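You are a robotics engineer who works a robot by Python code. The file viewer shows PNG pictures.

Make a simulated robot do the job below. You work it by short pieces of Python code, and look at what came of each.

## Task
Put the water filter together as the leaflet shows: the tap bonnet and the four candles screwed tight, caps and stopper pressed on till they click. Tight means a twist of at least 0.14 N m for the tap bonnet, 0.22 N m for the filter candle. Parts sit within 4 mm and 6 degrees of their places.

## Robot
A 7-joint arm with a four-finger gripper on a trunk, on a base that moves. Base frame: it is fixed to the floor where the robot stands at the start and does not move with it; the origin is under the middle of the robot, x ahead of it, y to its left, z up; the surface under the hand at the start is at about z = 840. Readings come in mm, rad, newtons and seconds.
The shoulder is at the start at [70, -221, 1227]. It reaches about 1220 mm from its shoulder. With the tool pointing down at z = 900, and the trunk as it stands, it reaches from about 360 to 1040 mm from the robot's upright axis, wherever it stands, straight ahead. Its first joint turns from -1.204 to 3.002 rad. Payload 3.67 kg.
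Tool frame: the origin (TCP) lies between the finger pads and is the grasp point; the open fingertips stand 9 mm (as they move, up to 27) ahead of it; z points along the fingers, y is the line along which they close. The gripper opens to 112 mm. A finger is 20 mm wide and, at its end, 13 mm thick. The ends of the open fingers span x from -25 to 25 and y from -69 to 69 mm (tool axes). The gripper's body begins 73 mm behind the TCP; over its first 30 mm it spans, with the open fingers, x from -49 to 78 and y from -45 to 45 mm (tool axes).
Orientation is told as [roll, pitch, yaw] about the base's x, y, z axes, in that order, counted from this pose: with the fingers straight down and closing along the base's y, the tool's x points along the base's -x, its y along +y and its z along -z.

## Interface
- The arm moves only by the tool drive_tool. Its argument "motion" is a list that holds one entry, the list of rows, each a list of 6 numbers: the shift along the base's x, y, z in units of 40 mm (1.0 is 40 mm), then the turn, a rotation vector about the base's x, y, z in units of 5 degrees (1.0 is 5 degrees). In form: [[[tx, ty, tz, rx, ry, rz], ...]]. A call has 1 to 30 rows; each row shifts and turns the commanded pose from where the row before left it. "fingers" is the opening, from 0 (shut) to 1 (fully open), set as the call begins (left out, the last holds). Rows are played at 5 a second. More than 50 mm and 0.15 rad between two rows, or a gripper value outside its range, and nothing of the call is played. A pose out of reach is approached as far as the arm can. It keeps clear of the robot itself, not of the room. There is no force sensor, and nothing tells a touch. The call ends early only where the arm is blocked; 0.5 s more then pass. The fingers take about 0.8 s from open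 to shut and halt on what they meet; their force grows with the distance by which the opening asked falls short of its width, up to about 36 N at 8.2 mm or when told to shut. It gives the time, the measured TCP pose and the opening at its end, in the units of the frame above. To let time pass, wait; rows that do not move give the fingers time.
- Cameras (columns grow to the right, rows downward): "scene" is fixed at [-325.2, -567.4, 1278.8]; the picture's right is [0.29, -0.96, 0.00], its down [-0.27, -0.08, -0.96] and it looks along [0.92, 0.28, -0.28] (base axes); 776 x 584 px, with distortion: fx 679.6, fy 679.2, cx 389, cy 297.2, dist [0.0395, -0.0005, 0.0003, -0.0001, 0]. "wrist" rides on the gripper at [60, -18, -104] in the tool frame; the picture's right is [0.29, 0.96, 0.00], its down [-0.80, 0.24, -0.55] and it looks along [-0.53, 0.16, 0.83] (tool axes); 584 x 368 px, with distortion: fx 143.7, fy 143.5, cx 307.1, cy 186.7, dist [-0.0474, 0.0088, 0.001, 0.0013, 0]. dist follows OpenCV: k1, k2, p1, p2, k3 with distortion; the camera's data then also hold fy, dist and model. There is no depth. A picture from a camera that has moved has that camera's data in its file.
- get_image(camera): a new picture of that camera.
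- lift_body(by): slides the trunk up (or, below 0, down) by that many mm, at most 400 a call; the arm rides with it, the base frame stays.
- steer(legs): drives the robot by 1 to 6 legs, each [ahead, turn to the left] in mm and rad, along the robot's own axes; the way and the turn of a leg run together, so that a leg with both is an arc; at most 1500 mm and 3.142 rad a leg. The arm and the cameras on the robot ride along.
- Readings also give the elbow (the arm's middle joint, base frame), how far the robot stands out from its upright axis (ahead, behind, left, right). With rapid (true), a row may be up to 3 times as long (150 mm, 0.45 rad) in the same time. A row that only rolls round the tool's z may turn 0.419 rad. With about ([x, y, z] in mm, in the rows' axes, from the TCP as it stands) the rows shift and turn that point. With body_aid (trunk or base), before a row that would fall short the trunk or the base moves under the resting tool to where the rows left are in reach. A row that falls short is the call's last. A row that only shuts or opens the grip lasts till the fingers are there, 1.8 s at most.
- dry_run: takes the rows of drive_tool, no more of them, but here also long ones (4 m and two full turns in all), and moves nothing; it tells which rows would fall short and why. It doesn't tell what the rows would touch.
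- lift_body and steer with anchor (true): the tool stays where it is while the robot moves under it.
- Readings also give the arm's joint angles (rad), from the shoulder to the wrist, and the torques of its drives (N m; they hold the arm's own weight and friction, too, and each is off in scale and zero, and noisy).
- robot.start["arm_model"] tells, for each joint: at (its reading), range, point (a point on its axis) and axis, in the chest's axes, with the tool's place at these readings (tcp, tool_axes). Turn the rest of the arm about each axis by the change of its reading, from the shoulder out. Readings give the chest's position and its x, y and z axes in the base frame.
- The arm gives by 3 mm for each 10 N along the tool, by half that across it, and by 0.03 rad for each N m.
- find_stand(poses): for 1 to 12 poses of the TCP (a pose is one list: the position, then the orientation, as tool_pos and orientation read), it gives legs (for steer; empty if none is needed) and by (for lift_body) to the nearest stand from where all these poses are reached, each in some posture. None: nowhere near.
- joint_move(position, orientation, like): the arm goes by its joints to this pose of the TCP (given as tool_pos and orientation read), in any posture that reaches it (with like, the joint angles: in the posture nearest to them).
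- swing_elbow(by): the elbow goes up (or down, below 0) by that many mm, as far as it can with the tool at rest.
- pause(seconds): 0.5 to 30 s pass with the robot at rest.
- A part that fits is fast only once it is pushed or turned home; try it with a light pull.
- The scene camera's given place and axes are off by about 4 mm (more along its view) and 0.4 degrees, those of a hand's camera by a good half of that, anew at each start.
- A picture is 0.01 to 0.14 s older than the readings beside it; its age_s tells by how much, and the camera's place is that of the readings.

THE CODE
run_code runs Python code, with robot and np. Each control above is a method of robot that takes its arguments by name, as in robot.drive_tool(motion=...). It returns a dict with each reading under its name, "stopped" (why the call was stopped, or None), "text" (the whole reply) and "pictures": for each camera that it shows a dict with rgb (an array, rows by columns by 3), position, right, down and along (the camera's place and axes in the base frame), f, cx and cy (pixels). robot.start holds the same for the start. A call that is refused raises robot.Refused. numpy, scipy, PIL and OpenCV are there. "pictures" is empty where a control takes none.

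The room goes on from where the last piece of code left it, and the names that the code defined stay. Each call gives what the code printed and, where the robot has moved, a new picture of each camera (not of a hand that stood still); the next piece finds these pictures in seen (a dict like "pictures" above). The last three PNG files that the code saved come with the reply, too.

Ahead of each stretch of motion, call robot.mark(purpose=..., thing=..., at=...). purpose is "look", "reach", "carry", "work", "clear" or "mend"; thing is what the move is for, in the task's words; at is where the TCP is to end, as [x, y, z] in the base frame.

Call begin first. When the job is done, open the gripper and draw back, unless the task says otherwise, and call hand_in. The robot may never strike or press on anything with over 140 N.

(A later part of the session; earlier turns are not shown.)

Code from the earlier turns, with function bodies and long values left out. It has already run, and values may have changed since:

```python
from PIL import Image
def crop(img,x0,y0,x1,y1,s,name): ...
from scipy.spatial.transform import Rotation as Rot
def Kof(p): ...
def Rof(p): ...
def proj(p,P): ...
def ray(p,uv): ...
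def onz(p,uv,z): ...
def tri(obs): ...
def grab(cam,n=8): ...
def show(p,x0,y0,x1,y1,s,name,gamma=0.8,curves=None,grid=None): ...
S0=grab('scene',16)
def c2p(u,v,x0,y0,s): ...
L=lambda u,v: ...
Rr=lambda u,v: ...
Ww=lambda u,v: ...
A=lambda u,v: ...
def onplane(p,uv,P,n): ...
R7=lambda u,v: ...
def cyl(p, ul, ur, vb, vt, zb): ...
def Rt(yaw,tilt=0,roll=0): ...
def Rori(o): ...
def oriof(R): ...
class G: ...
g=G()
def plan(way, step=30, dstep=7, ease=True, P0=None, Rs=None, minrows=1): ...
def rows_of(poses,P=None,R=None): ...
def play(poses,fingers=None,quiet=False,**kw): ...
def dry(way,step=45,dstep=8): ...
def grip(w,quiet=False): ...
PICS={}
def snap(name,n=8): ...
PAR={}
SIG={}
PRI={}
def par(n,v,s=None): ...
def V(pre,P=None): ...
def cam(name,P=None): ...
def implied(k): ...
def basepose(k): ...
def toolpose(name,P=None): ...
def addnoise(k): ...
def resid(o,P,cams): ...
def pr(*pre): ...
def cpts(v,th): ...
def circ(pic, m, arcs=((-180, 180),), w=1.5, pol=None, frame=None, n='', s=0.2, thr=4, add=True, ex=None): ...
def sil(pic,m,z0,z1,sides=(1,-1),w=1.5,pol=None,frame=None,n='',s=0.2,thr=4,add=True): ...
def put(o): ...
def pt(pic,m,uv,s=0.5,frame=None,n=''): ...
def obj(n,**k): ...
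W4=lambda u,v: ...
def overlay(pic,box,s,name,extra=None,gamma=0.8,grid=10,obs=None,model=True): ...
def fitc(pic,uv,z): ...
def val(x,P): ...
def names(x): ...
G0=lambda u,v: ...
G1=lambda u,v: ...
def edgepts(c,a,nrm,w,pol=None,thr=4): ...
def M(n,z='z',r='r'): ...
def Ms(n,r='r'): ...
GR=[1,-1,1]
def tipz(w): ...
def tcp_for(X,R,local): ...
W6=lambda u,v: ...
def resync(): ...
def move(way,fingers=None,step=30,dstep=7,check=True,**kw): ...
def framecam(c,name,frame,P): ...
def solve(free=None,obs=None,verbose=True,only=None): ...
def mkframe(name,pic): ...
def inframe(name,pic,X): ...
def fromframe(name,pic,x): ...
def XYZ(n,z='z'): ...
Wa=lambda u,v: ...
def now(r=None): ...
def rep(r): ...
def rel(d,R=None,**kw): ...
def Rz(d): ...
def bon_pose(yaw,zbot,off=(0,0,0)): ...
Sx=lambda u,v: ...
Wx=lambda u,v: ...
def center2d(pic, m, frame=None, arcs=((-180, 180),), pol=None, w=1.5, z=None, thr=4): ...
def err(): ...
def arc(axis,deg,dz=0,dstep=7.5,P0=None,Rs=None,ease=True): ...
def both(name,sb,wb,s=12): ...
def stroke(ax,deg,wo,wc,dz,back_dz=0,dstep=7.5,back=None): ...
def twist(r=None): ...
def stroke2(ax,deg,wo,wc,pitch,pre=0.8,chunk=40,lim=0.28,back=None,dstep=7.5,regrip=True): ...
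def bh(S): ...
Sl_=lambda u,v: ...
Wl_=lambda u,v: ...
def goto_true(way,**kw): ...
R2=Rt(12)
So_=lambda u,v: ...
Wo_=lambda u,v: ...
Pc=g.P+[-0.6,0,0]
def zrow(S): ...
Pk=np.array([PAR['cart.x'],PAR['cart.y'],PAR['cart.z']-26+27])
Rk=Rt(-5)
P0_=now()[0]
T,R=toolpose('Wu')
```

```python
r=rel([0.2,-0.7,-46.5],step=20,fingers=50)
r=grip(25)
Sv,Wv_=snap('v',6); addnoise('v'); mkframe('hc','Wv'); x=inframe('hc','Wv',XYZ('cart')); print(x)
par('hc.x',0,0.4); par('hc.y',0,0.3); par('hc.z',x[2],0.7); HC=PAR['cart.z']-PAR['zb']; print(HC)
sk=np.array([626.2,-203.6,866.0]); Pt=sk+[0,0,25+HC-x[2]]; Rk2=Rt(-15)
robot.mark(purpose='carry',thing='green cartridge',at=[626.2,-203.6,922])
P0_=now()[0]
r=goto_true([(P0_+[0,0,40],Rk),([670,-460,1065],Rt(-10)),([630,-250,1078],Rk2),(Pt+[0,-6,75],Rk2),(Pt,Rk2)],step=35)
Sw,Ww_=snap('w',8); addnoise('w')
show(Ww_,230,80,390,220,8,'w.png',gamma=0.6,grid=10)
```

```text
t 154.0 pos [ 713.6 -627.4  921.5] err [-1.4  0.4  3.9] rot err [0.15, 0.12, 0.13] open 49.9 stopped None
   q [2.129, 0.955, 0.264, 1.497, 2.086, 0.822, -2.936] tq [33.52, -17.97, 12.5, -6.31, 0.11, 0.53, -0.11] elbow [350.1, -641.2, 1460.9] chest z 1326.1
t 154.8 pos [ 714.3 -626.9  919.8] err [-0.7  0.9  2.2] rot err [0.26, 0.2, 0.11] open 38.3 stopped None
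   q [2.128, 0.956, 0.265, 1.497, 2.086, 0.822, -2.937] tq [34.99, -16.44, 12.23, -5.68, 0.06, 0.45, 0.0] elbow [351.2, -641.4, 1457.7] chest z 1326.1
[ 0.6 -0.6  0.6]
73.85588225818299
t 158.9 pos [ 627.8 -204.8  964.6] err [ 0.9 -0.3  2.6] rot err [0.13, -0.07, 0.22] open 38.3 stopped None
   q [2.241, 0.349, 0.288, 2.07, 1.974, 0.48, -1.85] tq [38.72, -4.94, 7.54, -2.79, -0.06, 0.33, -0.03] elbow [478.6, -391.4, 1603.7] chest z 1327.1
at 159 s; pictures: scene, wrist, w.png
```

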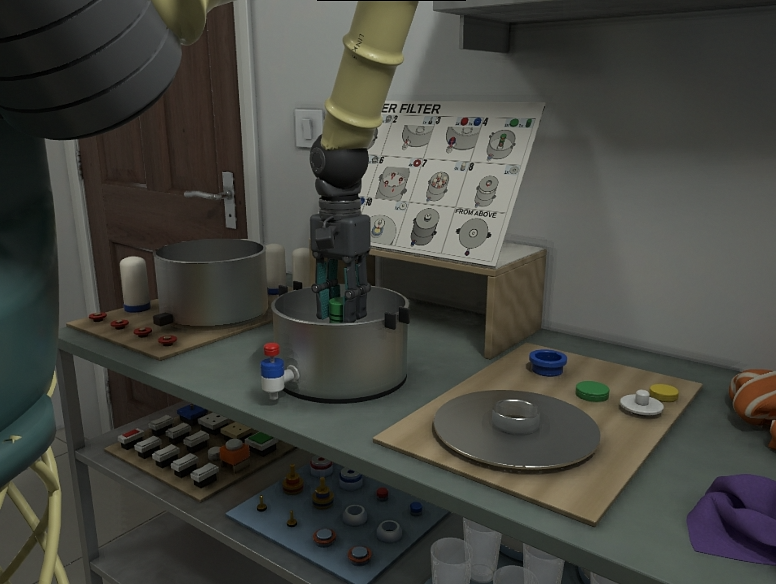

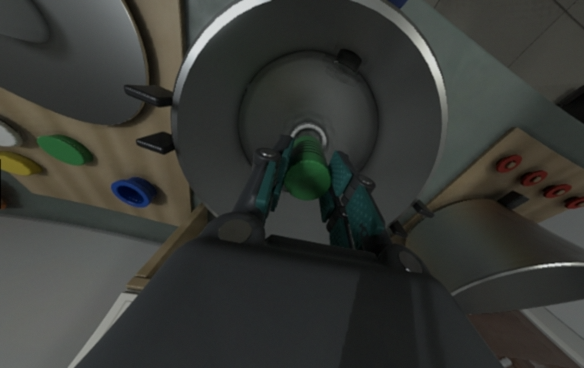

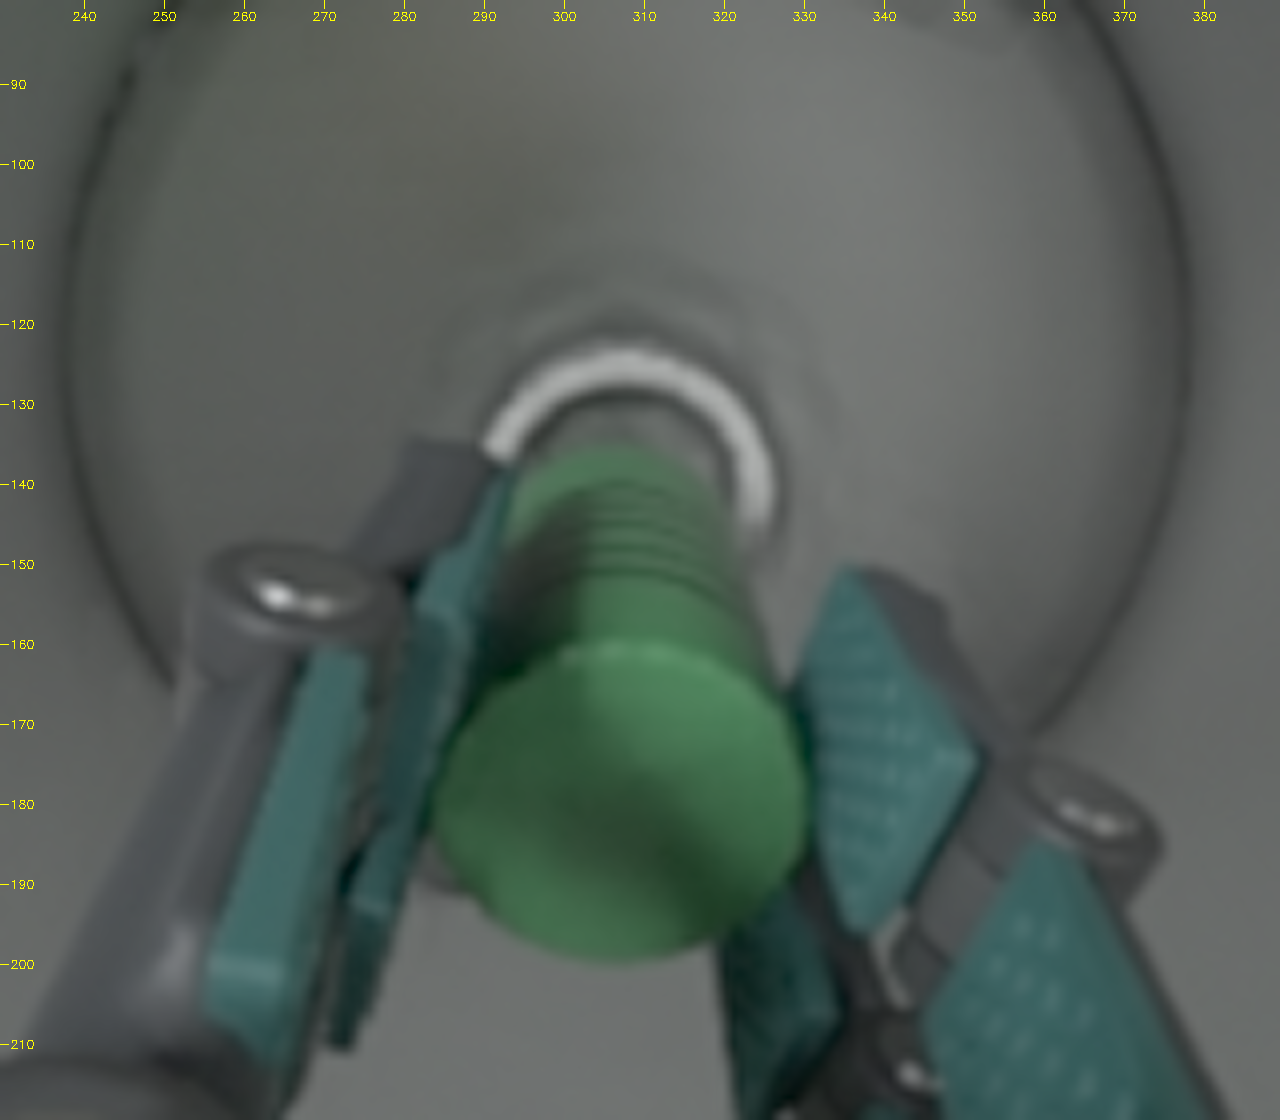

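```python
par('hc.xb',0,0.8); par('hc.yb',0,0.8); par('hc.h',-HC,0.3); par('pot.zi',963.5); par('pot.ri',102)
for it in range(2):
    circ('Ww',['s2.x','s2.y','sock.z','sock.ri'],[(-95,60)],pol=1,w=2,n='s2i'); circ('Ww',['s2.x','s2.y','sock.z','sock.r'],[(-95,60)],pol=-1,w=2,n='s2o',s=0.4)
    circ('Ww',['hc.x','hc.y','hc.z','cart.r'],[(140,215)],pol=GR,w=2,frame='hc',n='hct',s=0.3)
    circ('Ww',['hc.xb','hc.yb',('hc.z','hc.h'),'cart.r'],[(-70,40)],pol=GR,w=2,frame='hc',n='hcb',s=0.3)
    circ('Ww',['p2.x','p2.y','pot.zi','pot.ri'],[(-100,-20),(20,100)],pol=1,w=4,n='p2i',s=0.6)
    solve(verbose=it==1,only='w')
pr('wp','wr','s2','sock','p2','pot','hc')
X=fromframe('hc','Ww',[PAR['hc.xb'],PAR['hc.yb'],PAR['hc.z']+PAR['hc.h']]); print('foot',X,'off',np.array([PAR['s2.x'],PAR['s2.y'],PAR['sock.z']])-X,'tool err',toolpose('Ww')[0]-g.P,'top',fromframe('hc','Ww',XYZ('hc')))
overlay('Ww',(110,0,584,260),3,'b.png',grid=20)
```

```text
Ww:s2i 0.24; Ww:s2o 0.98; Ww:hct 0.13; Ww:hcb 0.66; Ww:p2i 0.81
wp0=0.76±0.30  wp1=-0.33±0.20  wp2=1.97±0.41
wr0=-0.0014±0.0011  wr1=-0.0058±0.0014  wr2=-0.0031±0.0010
s2.x=625.45±0.60  s2.y=-204.11±0.39
sock.x=626.39±0.52  sock.y=-203.81±0.31  sock.z=865.06±0.76  sock.r=26.76±0.12  sock.ri=20.73±0.09  sock.rm=23.59±0.35
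p2.x=626.50±0.45  p2.y=-203.54±0.32
pot.x=627.27±0.38  pot.y=-203.76±0.26  pot.z=962.28±0.43  pot.r=104.62±0.27  pot.rw=105.96±0.17  pot.rf=105.55±0.35  pot.zf=840.24±0.46  pot.ro=106.50±0.00  pot.ri=102.05±1.23  pot.zi=963.39±1.60
hc.x=-0.04±0.34  hc.y=-0.04±0.24  hc.z=0.57±0.48  hc.xb=0.27±0.29  hc.yb=0.52±0.48  hc.h=-73.83±0.30
foot [ 628.4 -204.5  891.4] off [ -3.    0.4 -26.3] tool err [ 0.8 -0.3  2.6] top [ 627.7 -204.8  965.2]
at 159 s; pictures: b.png
```

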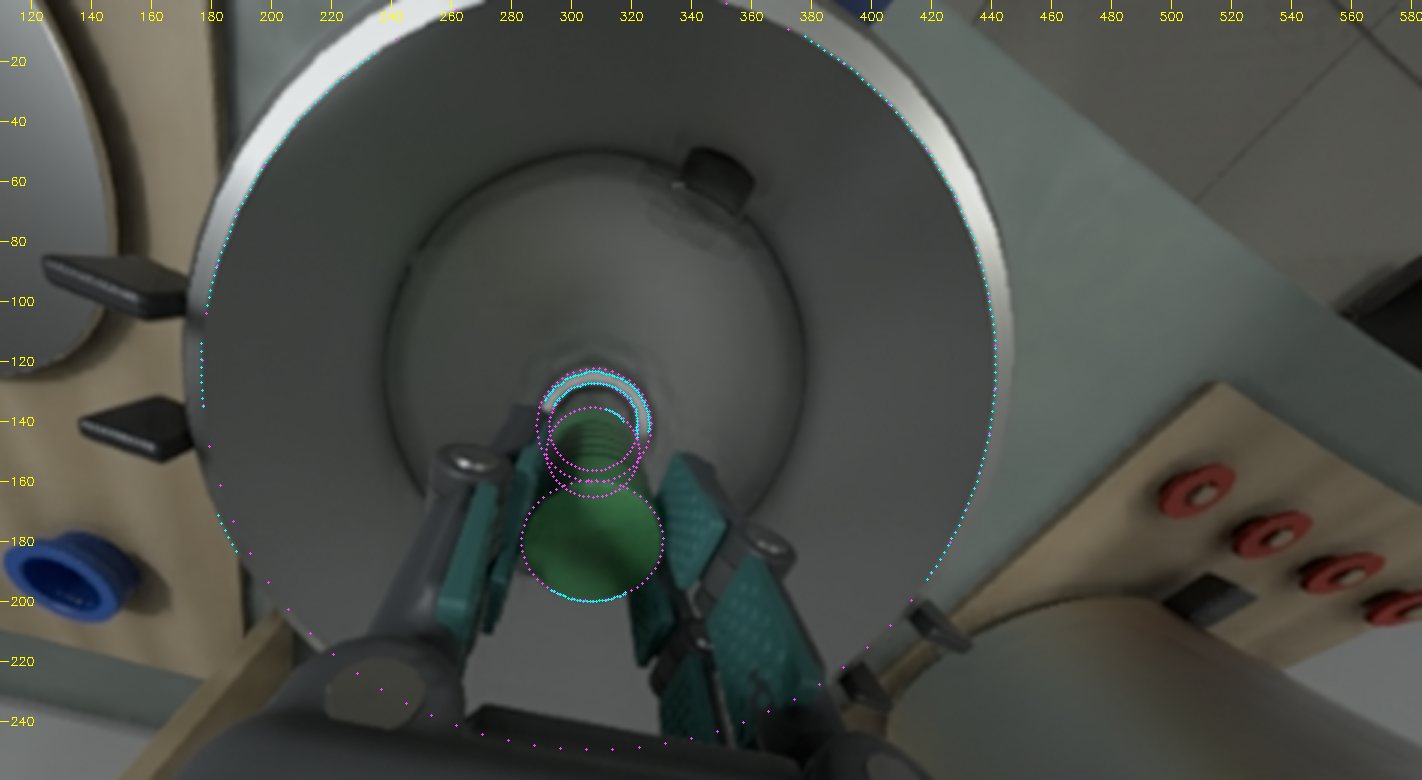

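```python
def descend(P0,R,dzs,thr=1.6,step=8,base=None):
    base=err()[2] if base is None else base
    for dz in dzs:
        r=move([(P0+[0,0,dz],R)],step=step,quiet=True,check=False); P,Rm=now(); e=P-g.P
        print(dz,'pos',P,'err',e,'give',round(e[2]-base,1),'rot',np.degrees(Rot.from_matrix(Rm@g.R.T).as_rotvec()).round(2).tolist(),'tq',r['joint torques'],r['opening'],r['stopped'])
        if e[2]-base>thr or r['stopped']: return e[2]-base
    return None
Pc=g.P+[-2.1,0.7,0]; b0=err()[2]
r=play(plan([(Pc+[0,0,-12],Rk2),(Pc+[0,0,-22],Rk2)],step=12,ease=False)+[(Pc+[0,0,-27],Rk2),(Pc+[0,0,-31],Rk2)])
if err()[2]-b0<1.8:
    gv=descend(Pc,Rk2,(-42,-46,-50),base=b0)
Sx_,Wx_=snap('x',6); show(Wx_,250,100,370,220,8,'w.png',gamma=0.6,grid=10)
```

```text
t 160.3 pos [ 624.9 -204.   934.8] err [ 0.1 -0.2  3.7] rot err [0.18, -0.03, -0.28] open 38.3 stopped None
   q [2.196, 0.312, 0.264, 2.056, 1.939, 0.421, -1.801] tq [38.85, -3.5, 7.6, -2.71, 0.2, 0.24, -0.06] elbow [494.5, -370.7, 1588.0] chest z 1326.0
-42 pos [ 625.5 -203.1  924.8] err [0.6 0.7 4.8] give 2.2 rot [0.22, -0.12, -0.3] tq [38.37, -3.84, 6.77, -1.43, -0.01, 0.62, 0.11] 38.3 None
at 161 s; pictures: scene, wrist, w.png
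```

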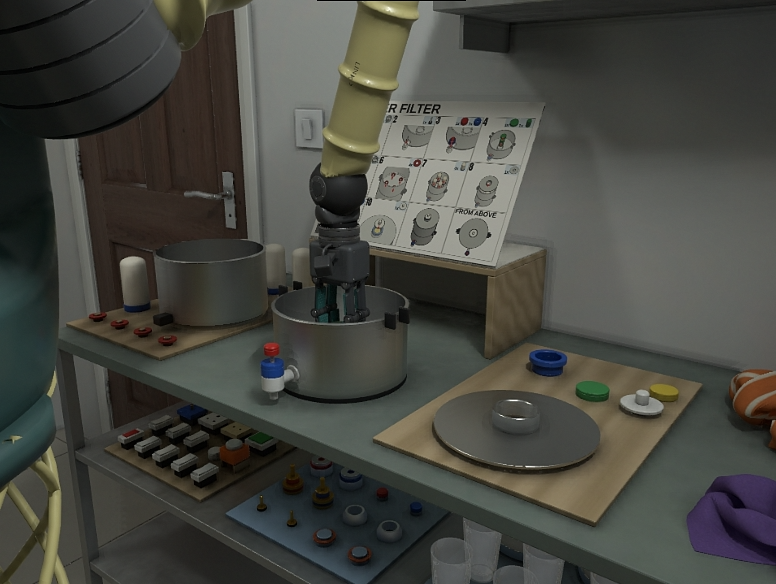

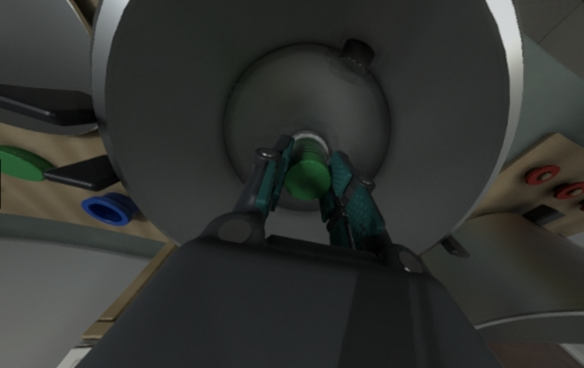

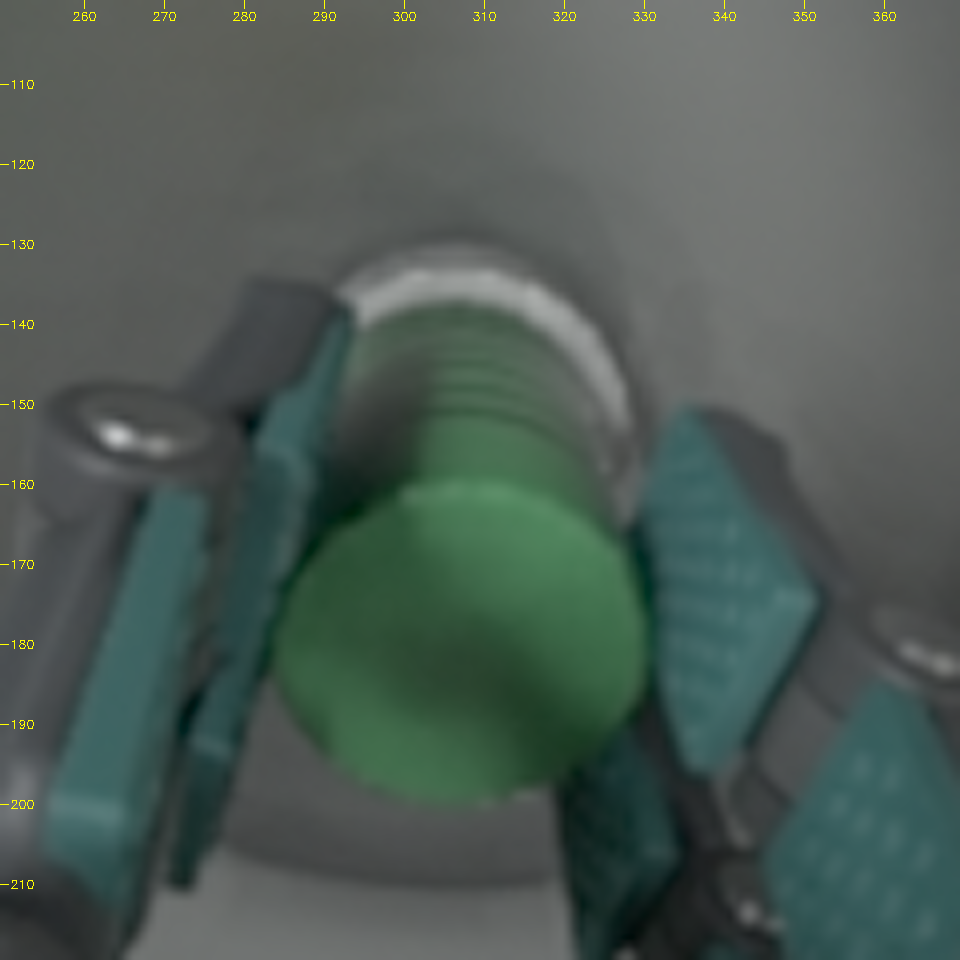

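```python
gv=descend(Pc,Rk2,(-46.5,-50),base=4.0,thr=3.0)
```

```text
-46.5 pos [ 625.6 -203.1  924.6] err [0.8 0.6 9.1] give 5.1 rot [0.29, -0.03, -0.18] tq [31.62, -2.9, 5.71, -1.9, -0.02, 0.08, -0.12] 38.3 None
at 162 s; pictures: scene, wrist
```

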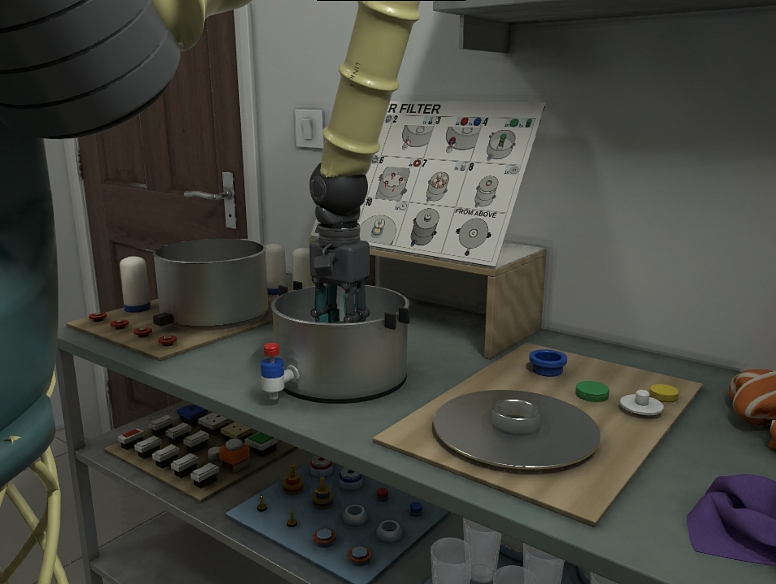

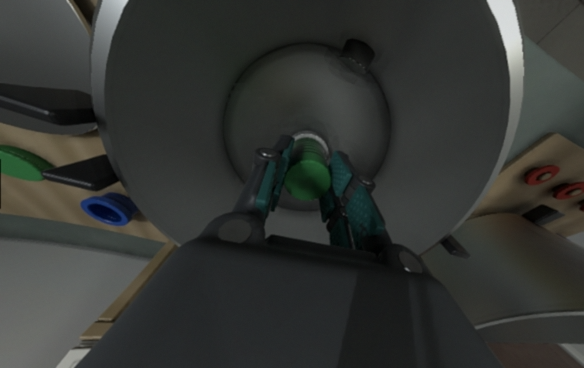

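```python
for p,cx in(('Ww','p2'),('W8','pot')):
    c=cam(p); ex=[(proj(c,cpts([PAR[cx+'.x'],PAR[cx+'.y'],z,102],np.linspace(0,6.283,120))),col) for z,col in((845,(255,0,0)),(851,(255,255,0)))]
    if p=='Ww': a=show(PICS[p],225,35,390,200,5,None,curves=ex,gamma=0.6)
c=cam('W7'); ex=[(proj(c,cpts([PAR['sock.x'],PAR['sock.y'],z,20.7],np.linspace(0,6.283,60))),col) for z,col in((845,(255,0,0)),(851,(255,255,0)))]
b=show(PICS['W7'],165,85,220,140,15,None,curves=ex,gamma=0.6); Image.fromarray(np.hstack([a,b])).save('a.png')
```

```text
at 162 s; pictures: a.png
```

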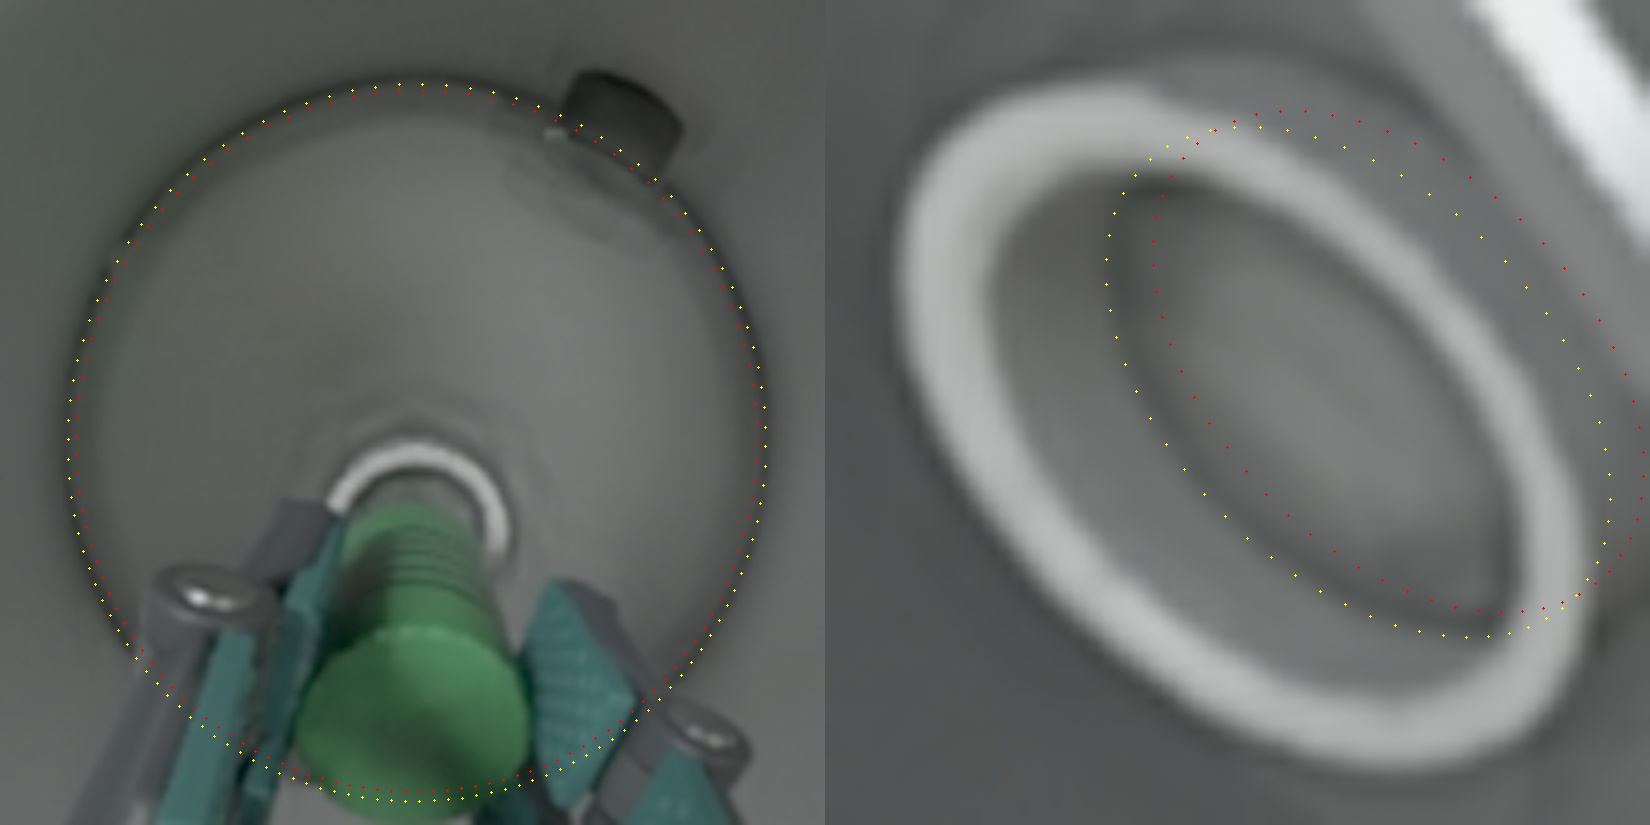

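```python
robot.mark(purpose='clear',thing='green cartridge',at=[626,-205,1020])
r=move([(Pc+[0,0,-41.8],Rk2)],step=8,quiet=True); r=grip(54)
P0_=now()[0]
r=goto_true([(P0_+[0,0,40],Rk2),(P0_+[0,-8,92],Rt(-25))],step=30,fingers=60)
Sy,Wy=snap('y',8); addnoise('y')
obj('c2',x=625.5,y=-203.2,z=925.2)
for it in range(2):
    circ('Wy',['c2.x','c2.y','c2.z','cart.r'],[(75,285)],pol=GR,w=2,n='c2'); circ('Wy',['p2.x','p2.y','pot.zi','pot.ri'],[(-100,-20),(20,100)],pol=1,w=3,n='p2i',s=0.6)
    PRI['c2.z']=925.2; SIG['c2.z']=0.6
    solve(verbose=it==1,only='y')
pr('c2','p2')
Wu5=lambda u,v:c2p(u,v,200,40,5)
X,e=tri([(cam('S0'),R7(1068,540)),(cam('Wu'),Wu5(481,57))]); print(X,e)
obj('stop',x=X[0],y=X[1],z=X[2],r=9.5,zd=X[2]-15,rd=31)
print(fitc('Wu',[Wu5(353,80),Wu5(485,226),Wu5(614,80),Wu5(400,180)],X[2]-15))
overlay('Wy',(200,40,420,230),5,'b.png',gamma=0.6); show(S0,610,380,680,425,16,'a.png',grid=10)
```

```text
t 163.0 pos [ 625.7 -203.9  923.3] err [ 0.9 -0.1  3.1] rot err [0.34, -0.08, -0.24] open 54.6 stopped None
   q [2.175, 0.302, 0.255, 2.047, 1.925, 0.4, -1.787] tq [39.03, -3.35, 8.65, -2.25, 0.0, 0.51, 0.06] elbow [499.7, -364.7, 1582.3] chest z 1326.9
t 164.5 pos [ 625.7 -212.2 1015.1] err [ 0.8 -0.5  2.9] rot err [0.36, 0.11, -0.12] open 60.2 stopped None
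   q [2.342, 0.38, 0.286, 2.1, 2.079, 0.536, -1.773] tq [35.85, -5.13, 8.59, -4.22, 0.18, 0.43, -0.18] elbow [441.6, -403.5, 1640.0] chest z 1327.1
Wy:c2 0.62; Wy:p2i 0.40
c2.x=625.57±0.62  c2.y=-204.02±0.40  c2.z=925.55±0.59
p2.x=626.54±0.43  p2.y=-203.44±0.29
[ 619.2 -658.9  874.3] [0.17, 0.17]
[ 618.7 -659.1   29. ]
at 164 s; pictures: scene, wrist, b.png, a.png
```

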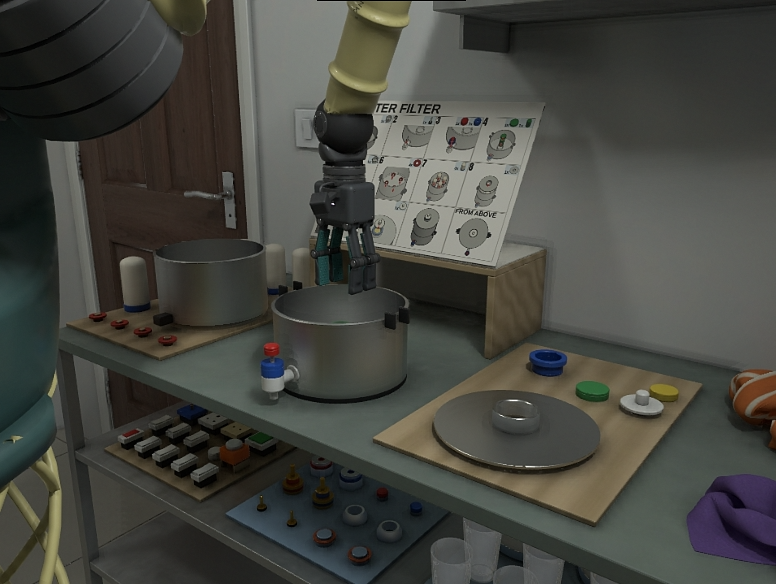

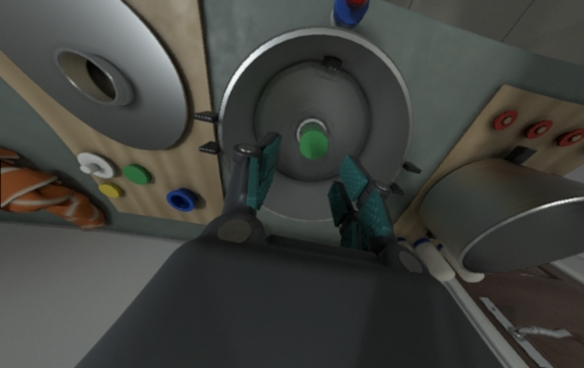

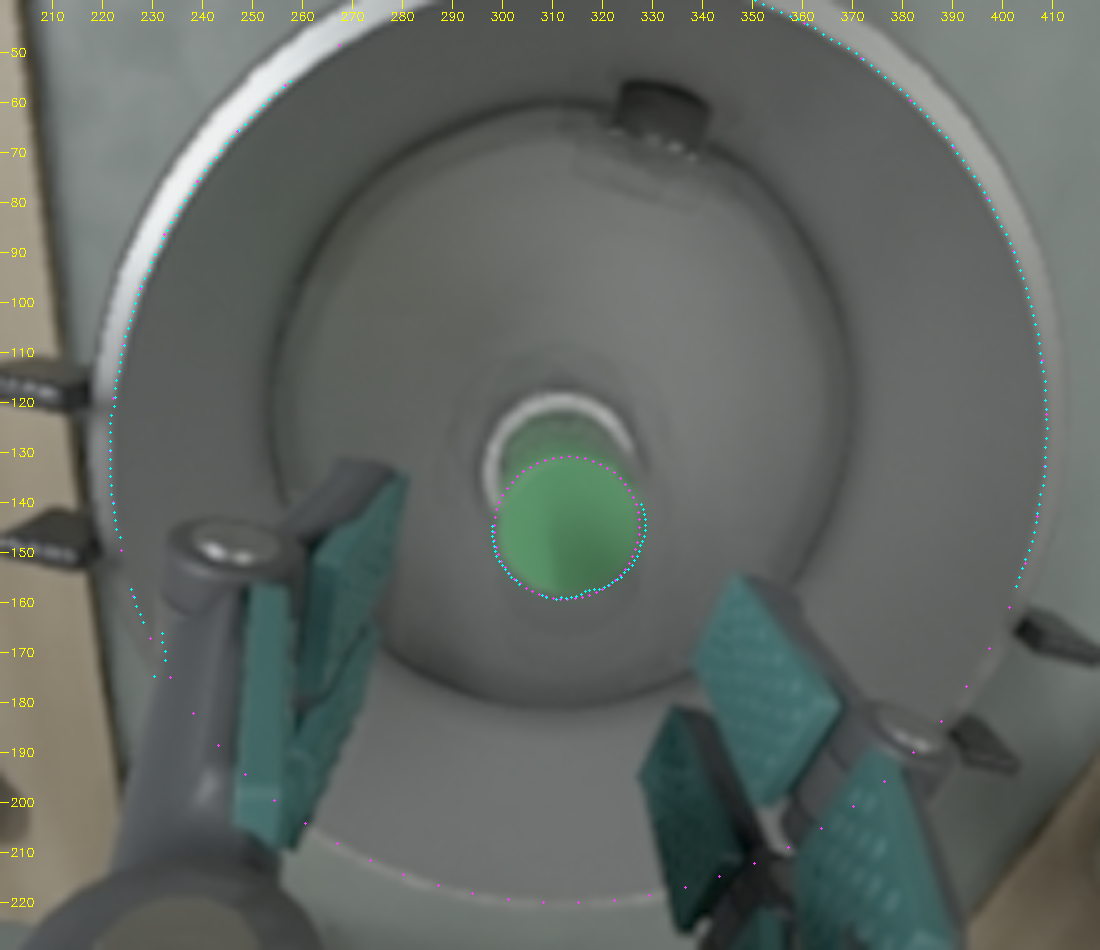

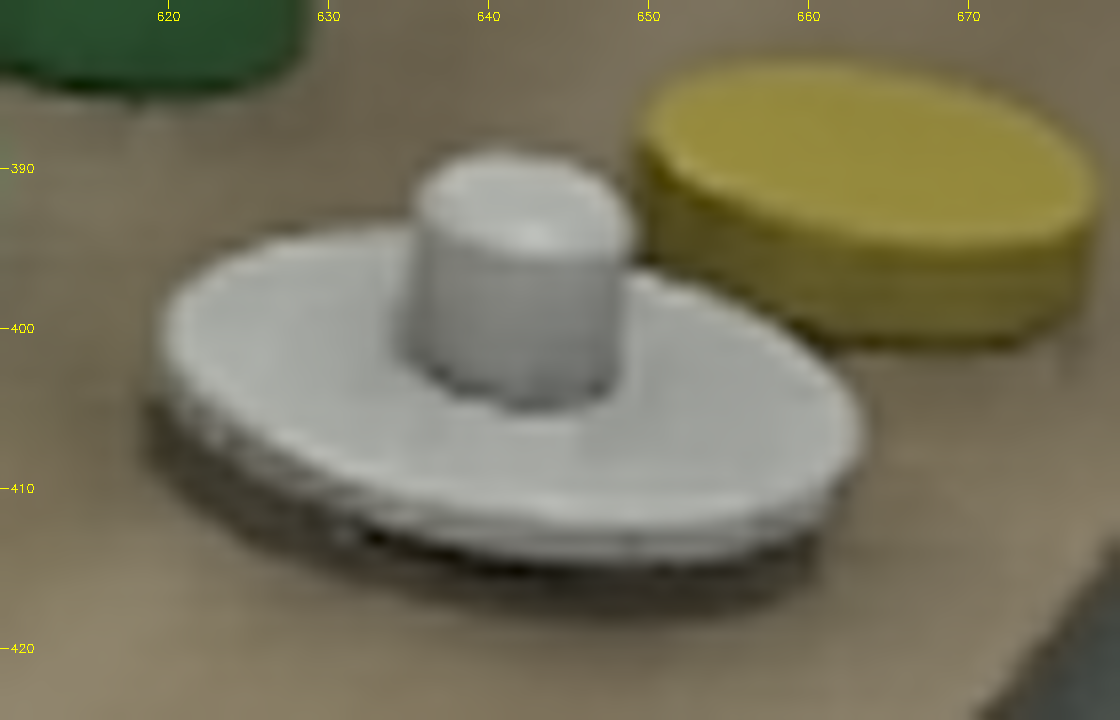

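```python
Rg=Rt(-92); Pg=np.array([PAR['gcap.x'],PAR['gcap.y'],850.3+26.5])
robot.mark(purpose='reach',thing='green cap',at=list(map(float,Pg)))
r=goto_true([([635,-380,1020],Rt(-60)),(Pg+[-2,20,75],Rg),(Pg+[0,0,36],Rg)],fingers=62,step=35)
Sz,Wz=snap('z',8); addnoise('z')
for it in range(2):
    circ('Wz',M('gcap'),[(110,250)],pol=GR,w=2); sil('Wz',Ms('gcap'),849,856,pol=GR,w=2); solve(verbose=it==1,only='z')
pr('gcap'); T,R=toolpose('Wz'); print(XYZ('gcap')-T,T-g.P)
overlay('Wz',(230,80,390,230),7,'b.png',gamma=0.6)
```

```text
t 167.7 pos [ 652.  -591.7  911.9] err [1.1 0.6 2. ] rot err [0.19, -0.26, -0.06] open 62.1 stopped None
   q [2.251, 0.764, -0.075, 1.698, 2.323, 0.532, -1.471] tq [33.83, -17.95, 7.16, -5.15, -0.05, 0.39, 0.0] elbow [382.7, -584.3, 1535.6] chest z 1327.8
Wz:gcap.r 0.16; Wz:silgcap.r 0.25
gcap.x=651.50±0.28  gcap.y=-592.89±0.25  gcap.z=857.77±0.47  gcap.r=24.24±0.10
[ -0.8  -1.3 -54.1] [1.4 0.8 2. ]
at 168 s; pictures: scene, wrist, b.png
```

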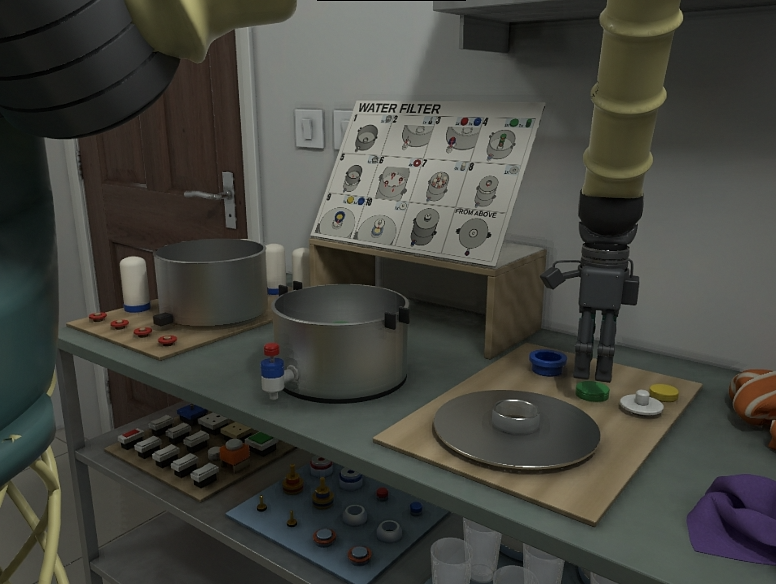

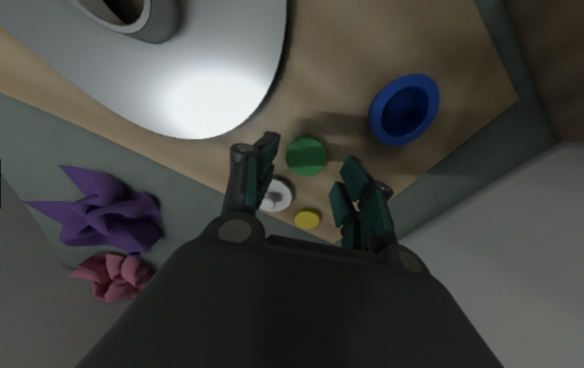

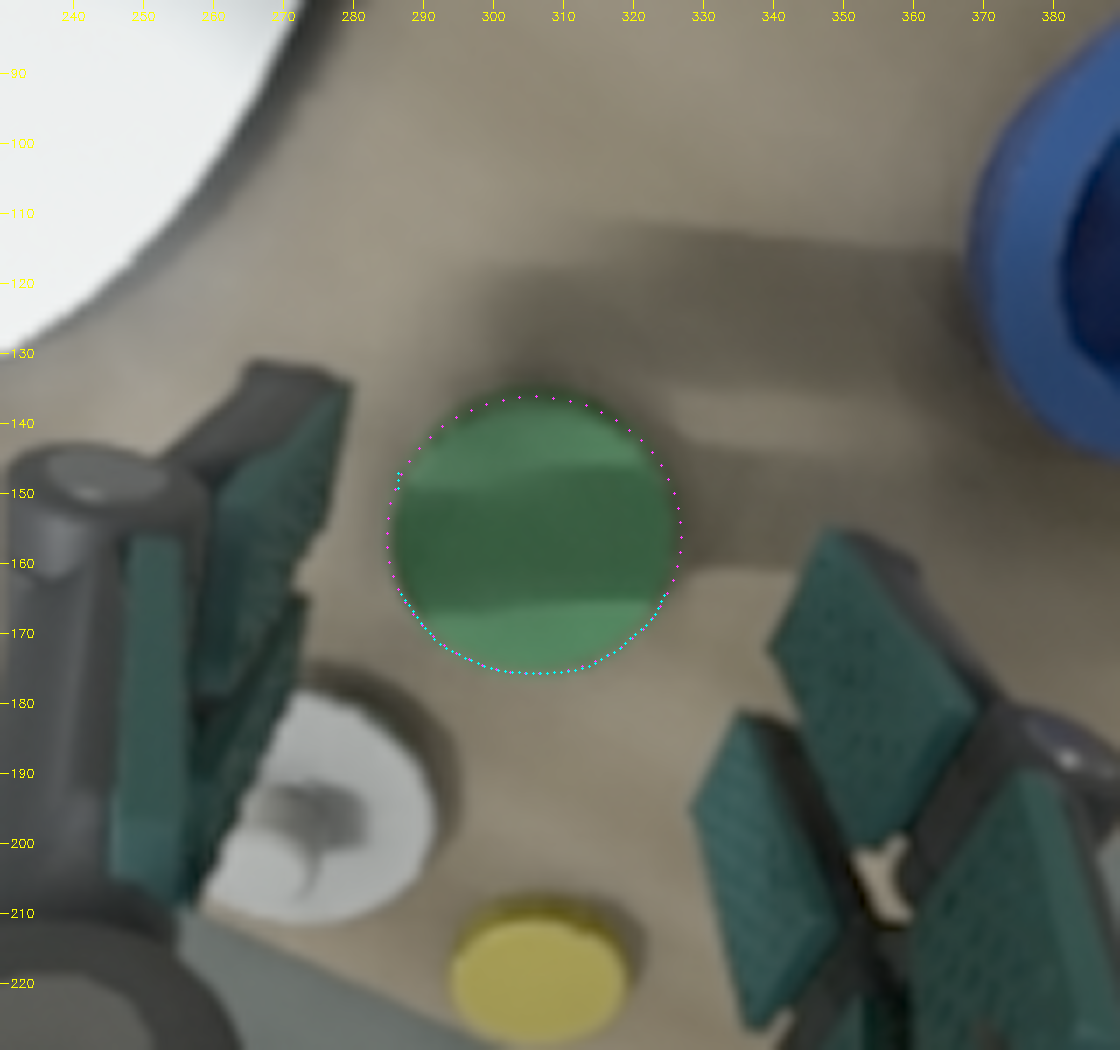

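```python
r=rel([-0.8,-1.2,-35.6],step=15,fingers=58)
r=grip(36)
SA,WA=snap('A',6); addnoise('A'); mkframe('hg','WA'); x=inframe('hg','WA',XYZ('gcap')); print(x)
par('hg.x',0,0.6); par('hg.y',0,0.4); par('hg.z',x[2],0.7); HG=PAR['gcap.z']-PAR['zb']; print(HG)
Pt=XYZ('c2')+[0,0,32+HG-x[2]]; Rg2=Rt(-60)
robot.mark(purpose='carry',thing='green cap',at=[625.6,-203.7,948])
P0_=now()[0]
r=goto_true([(P0_+[0,0,40],Rg),([640,-420,1025],Rt(-75)),([628,-235,1030],Rg2),(Pt+[0,-3,18],Rg2),(Pt,Rg2)],step=35)
SB,WB=snap('B',8); addnoise('B')
for it in range(2):
    circ('WA',['hg.x','hg.y','hg.z','gcap.r'],[(145,215)],pol=GR,w=2,frame='hg',n='hg',s=0.3); circ('WB',['hg.x','hg.y','hg.z','gcap.r'],[(145,215)],pol=GR,w=2,frame='hg',n='hg',s=0.3)
    circ('WB',['p2.x','p2.y','pot.zi','pot.ri'],[(-100,-20),(20,100)],pol=1,w=3,n='p2i',s=0.6)
    solve(verbose=it==1,only='AB')
pr('hg','c2'); X=fromframe('hg','WB',XYZ('hg')-[0,0,HG]); print('cap bottom',X,'off',XYZ('c2')-X,'tool err',toolpose('WB')[0]-g.P)
c=cam('WB'); ex=[(proj(c,cpts([PAR['c2.x'],PAR['c2.y'],z,rr],np.linspace(0,6.283,60))),col) for z,rr,col in((PAR['c2.z'],PAR['cart.r'],(255,0,0)),(865,20.7,(255,255,0)))]
a=overlay('WB',(260,105,360,205),9,None,gamma=0.6,extra=ex); b=show(SB,300,270,390,335,9,None,grid=10); Image.fromarray(np.hstack([a,np.pad(b,((0,a.shape[0]-b.shape[0]),(0,0),(0,0)))])).save('a.png')
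```

```text
t 169.6 pos [ 650.8 -592.7  876.6] err [0.7 0.9 2.4] rot err [0.24, -0.2, -0.05] open 58.4 stopped None
   q [2.18, 0.761, -0.059, 1.674, 2.332, 0.49, -1.478] tq [34.0, -17.18, 6.88, -4.67, 0.09, 0.46, -0.08] elbow [398.4, -584.9, 1511.2] chest z 1326.1
t 170.2 pos [ 650.1 -592.2  876.6] err [-0.   1.3  2.3] rot err [0.08, -0.24, -0.09] open 45.8 stopped None
   q [2.182, 0.756, -0.063, 1.677, 2.328, 0.485, -1.473] tq [35.28, -16.76, 6.92, -6.28, 0.16, 0.39, 0.09] elbow [397.6, -579.1, 1511.9] chest z 1326.1
[  1.4  -0.7 -18.8]
11.340130216432271
t 173.9 pos [ 625.6 -204.1  989.7] err [0.  1.2 4.3] rot err [0.04, -0.35, 0.01] open 45.8 stopped None
   q [2.323, 0.225, 0.192, 2.089, 2.251, 0.379, -1.272] tq [38.29, -3.86, 5.85, -4.37, 0.05, 0.44, -0.11] elbow [465.5, -331.6, 1650.2] chest z 1326.7
WA:hg 0.18; WB:hg 0.53; WB:p2i 0.18
hg.x=-0.11±0.30  hg.y=-0.07±0.33  hg.z=-18.73±0.50
c2.x=625.47±0.60  c2.y=-203.99±0.38  c2.z=925.55±0.59
cap bottom [ 625.8 -204.4  959.4] off [ -0.3   0.4 -33.9] tool err [0.2 1.2 4.1]
at 174 s; pictures: scene, wrist, a.png
```

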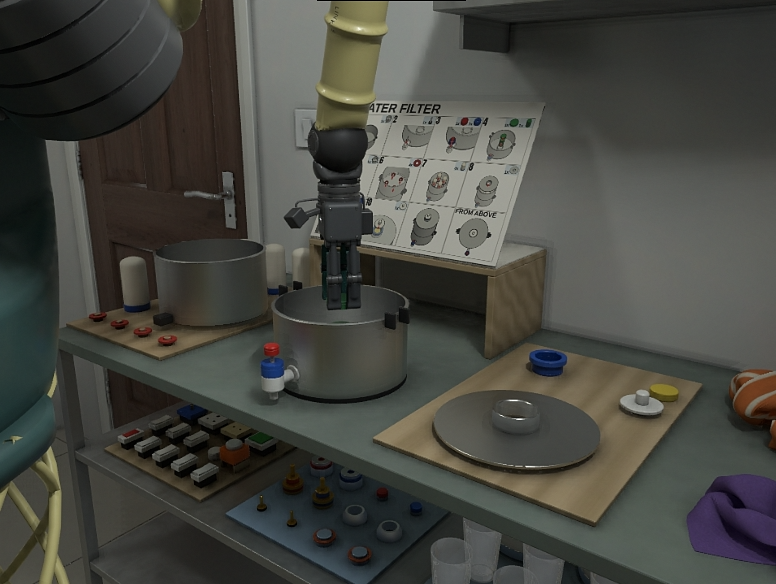

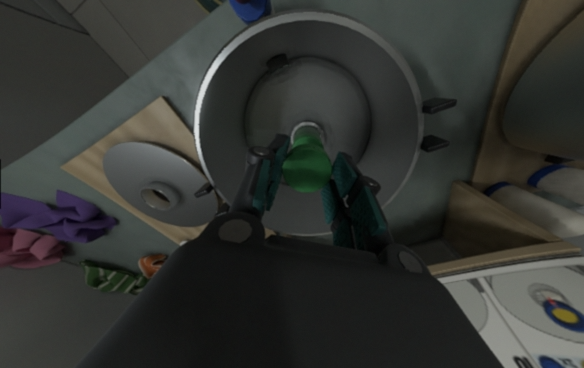

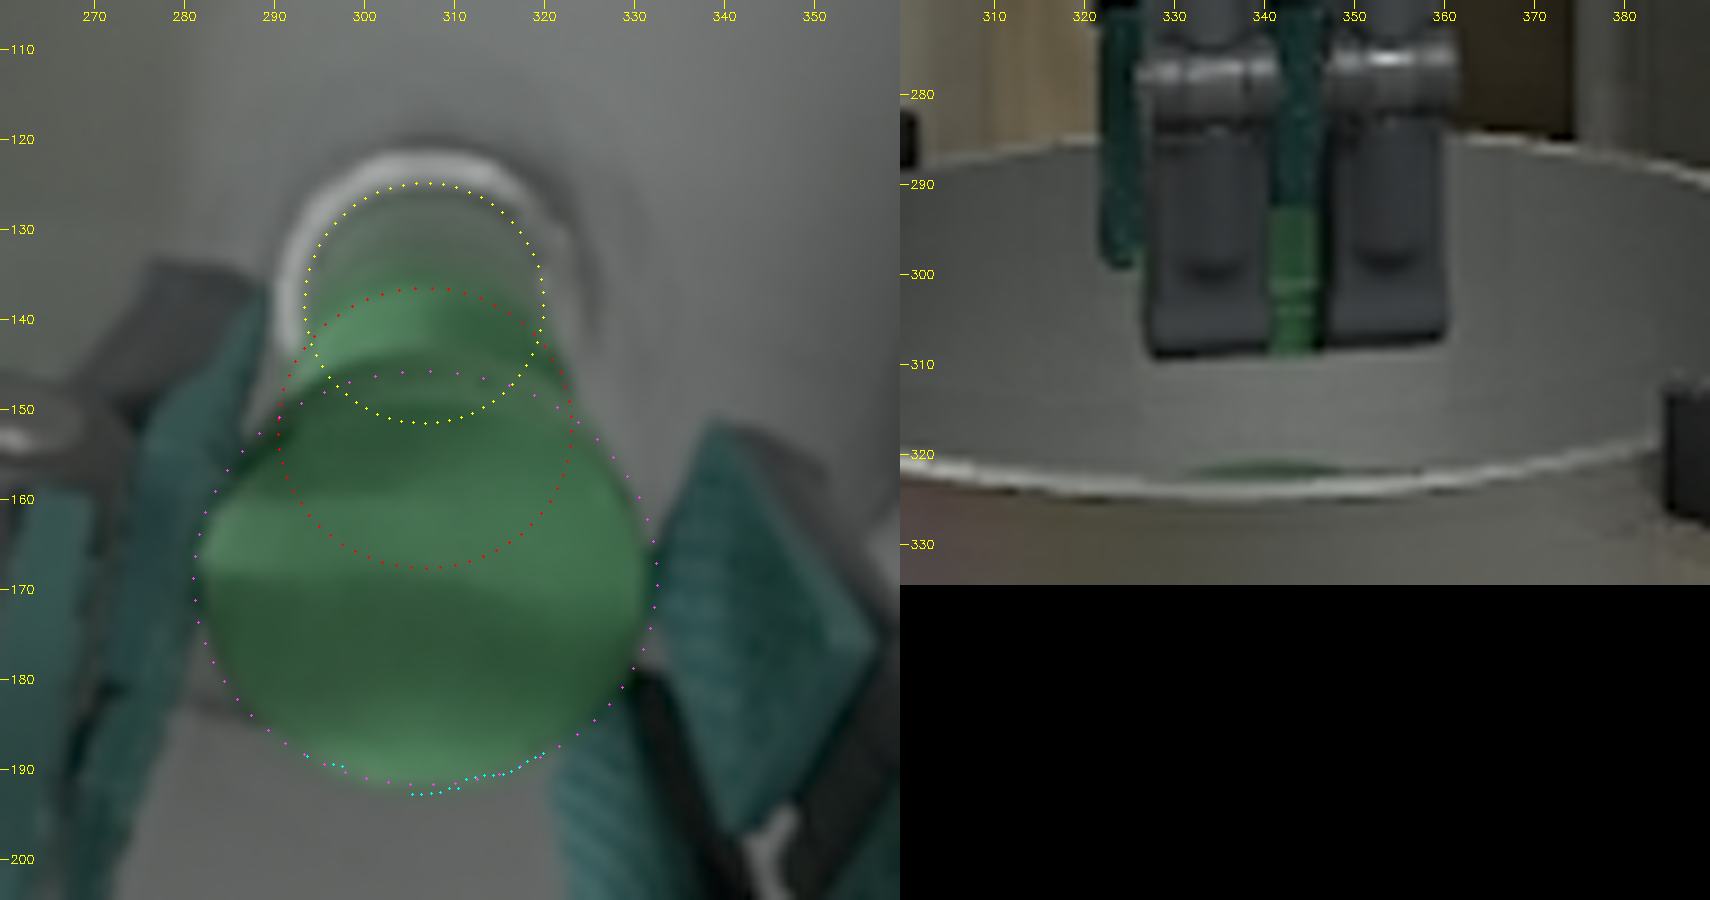

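```python
Pc=g.P+[-0.2,0.5,0]; b0=err()[2]
r=play(plan([(Pc+[0,0,-28],Rg2)],step=14,ease=False)+[(Pc+[0,0,-33],Rg2),(Pc+[0,0,-37.5],Rg2)])
robot.mark(purpose='work',thing='green cap',at=[625.6,-203.7,947])
if err()[2]-b0<1.8:
    gv=descend(Pc,Rg2,(-42,-46,-49.5),base=b0,thr=6,step=4.5)
SC,WC=both('C',(315,290,375,345),(275,130,335,200),12)
```

```text
t 175.4 pos [ 625.2 -203.4  950.3] err [-0.1  1.5  2.4] rot err [-0.01, -0.34, 0.02] open 45.8 stopped None
   q [2.253, 0.185, 0.168, 2.066, 2.222, 0.311, -1.237] tq [38.06, -2.35, 5.22, -3.57, -0.07, 0.46, -0.04] elbow [491.7, -310.2, 1627.2] chest z 1326.6
-42 pos [ 626.1 -203.1  948.6] err [0.7 1.7 5.2] give 0.9 rot [-0.07, -0.36, 0.02] tq [36.1, -1.65, 5.39, -4.15, -0.25, 0.42, -0.04] 45.8 None
-46 pos [ 626.4 -202.8  947.1] err [1.  2.  7.7] give 3.4 rot [-0.1, -0.33, 0.03] tq [32.62, -1.98, 3.69, -4.37, 0.0, 0.11, -0.01] 45.8 None
-49.5 pos [ 626.4 -202.8  947.1] err [ 1.   2.1 11.2] give 6.9 rot [-0.12, -0.36, 0.03] tq [28.49, -2.86, 3.08, -2.09, -0.09, -0.17, 0.06] 45.8 None
at 177 s; pictures: scene, wrist, a.png
```

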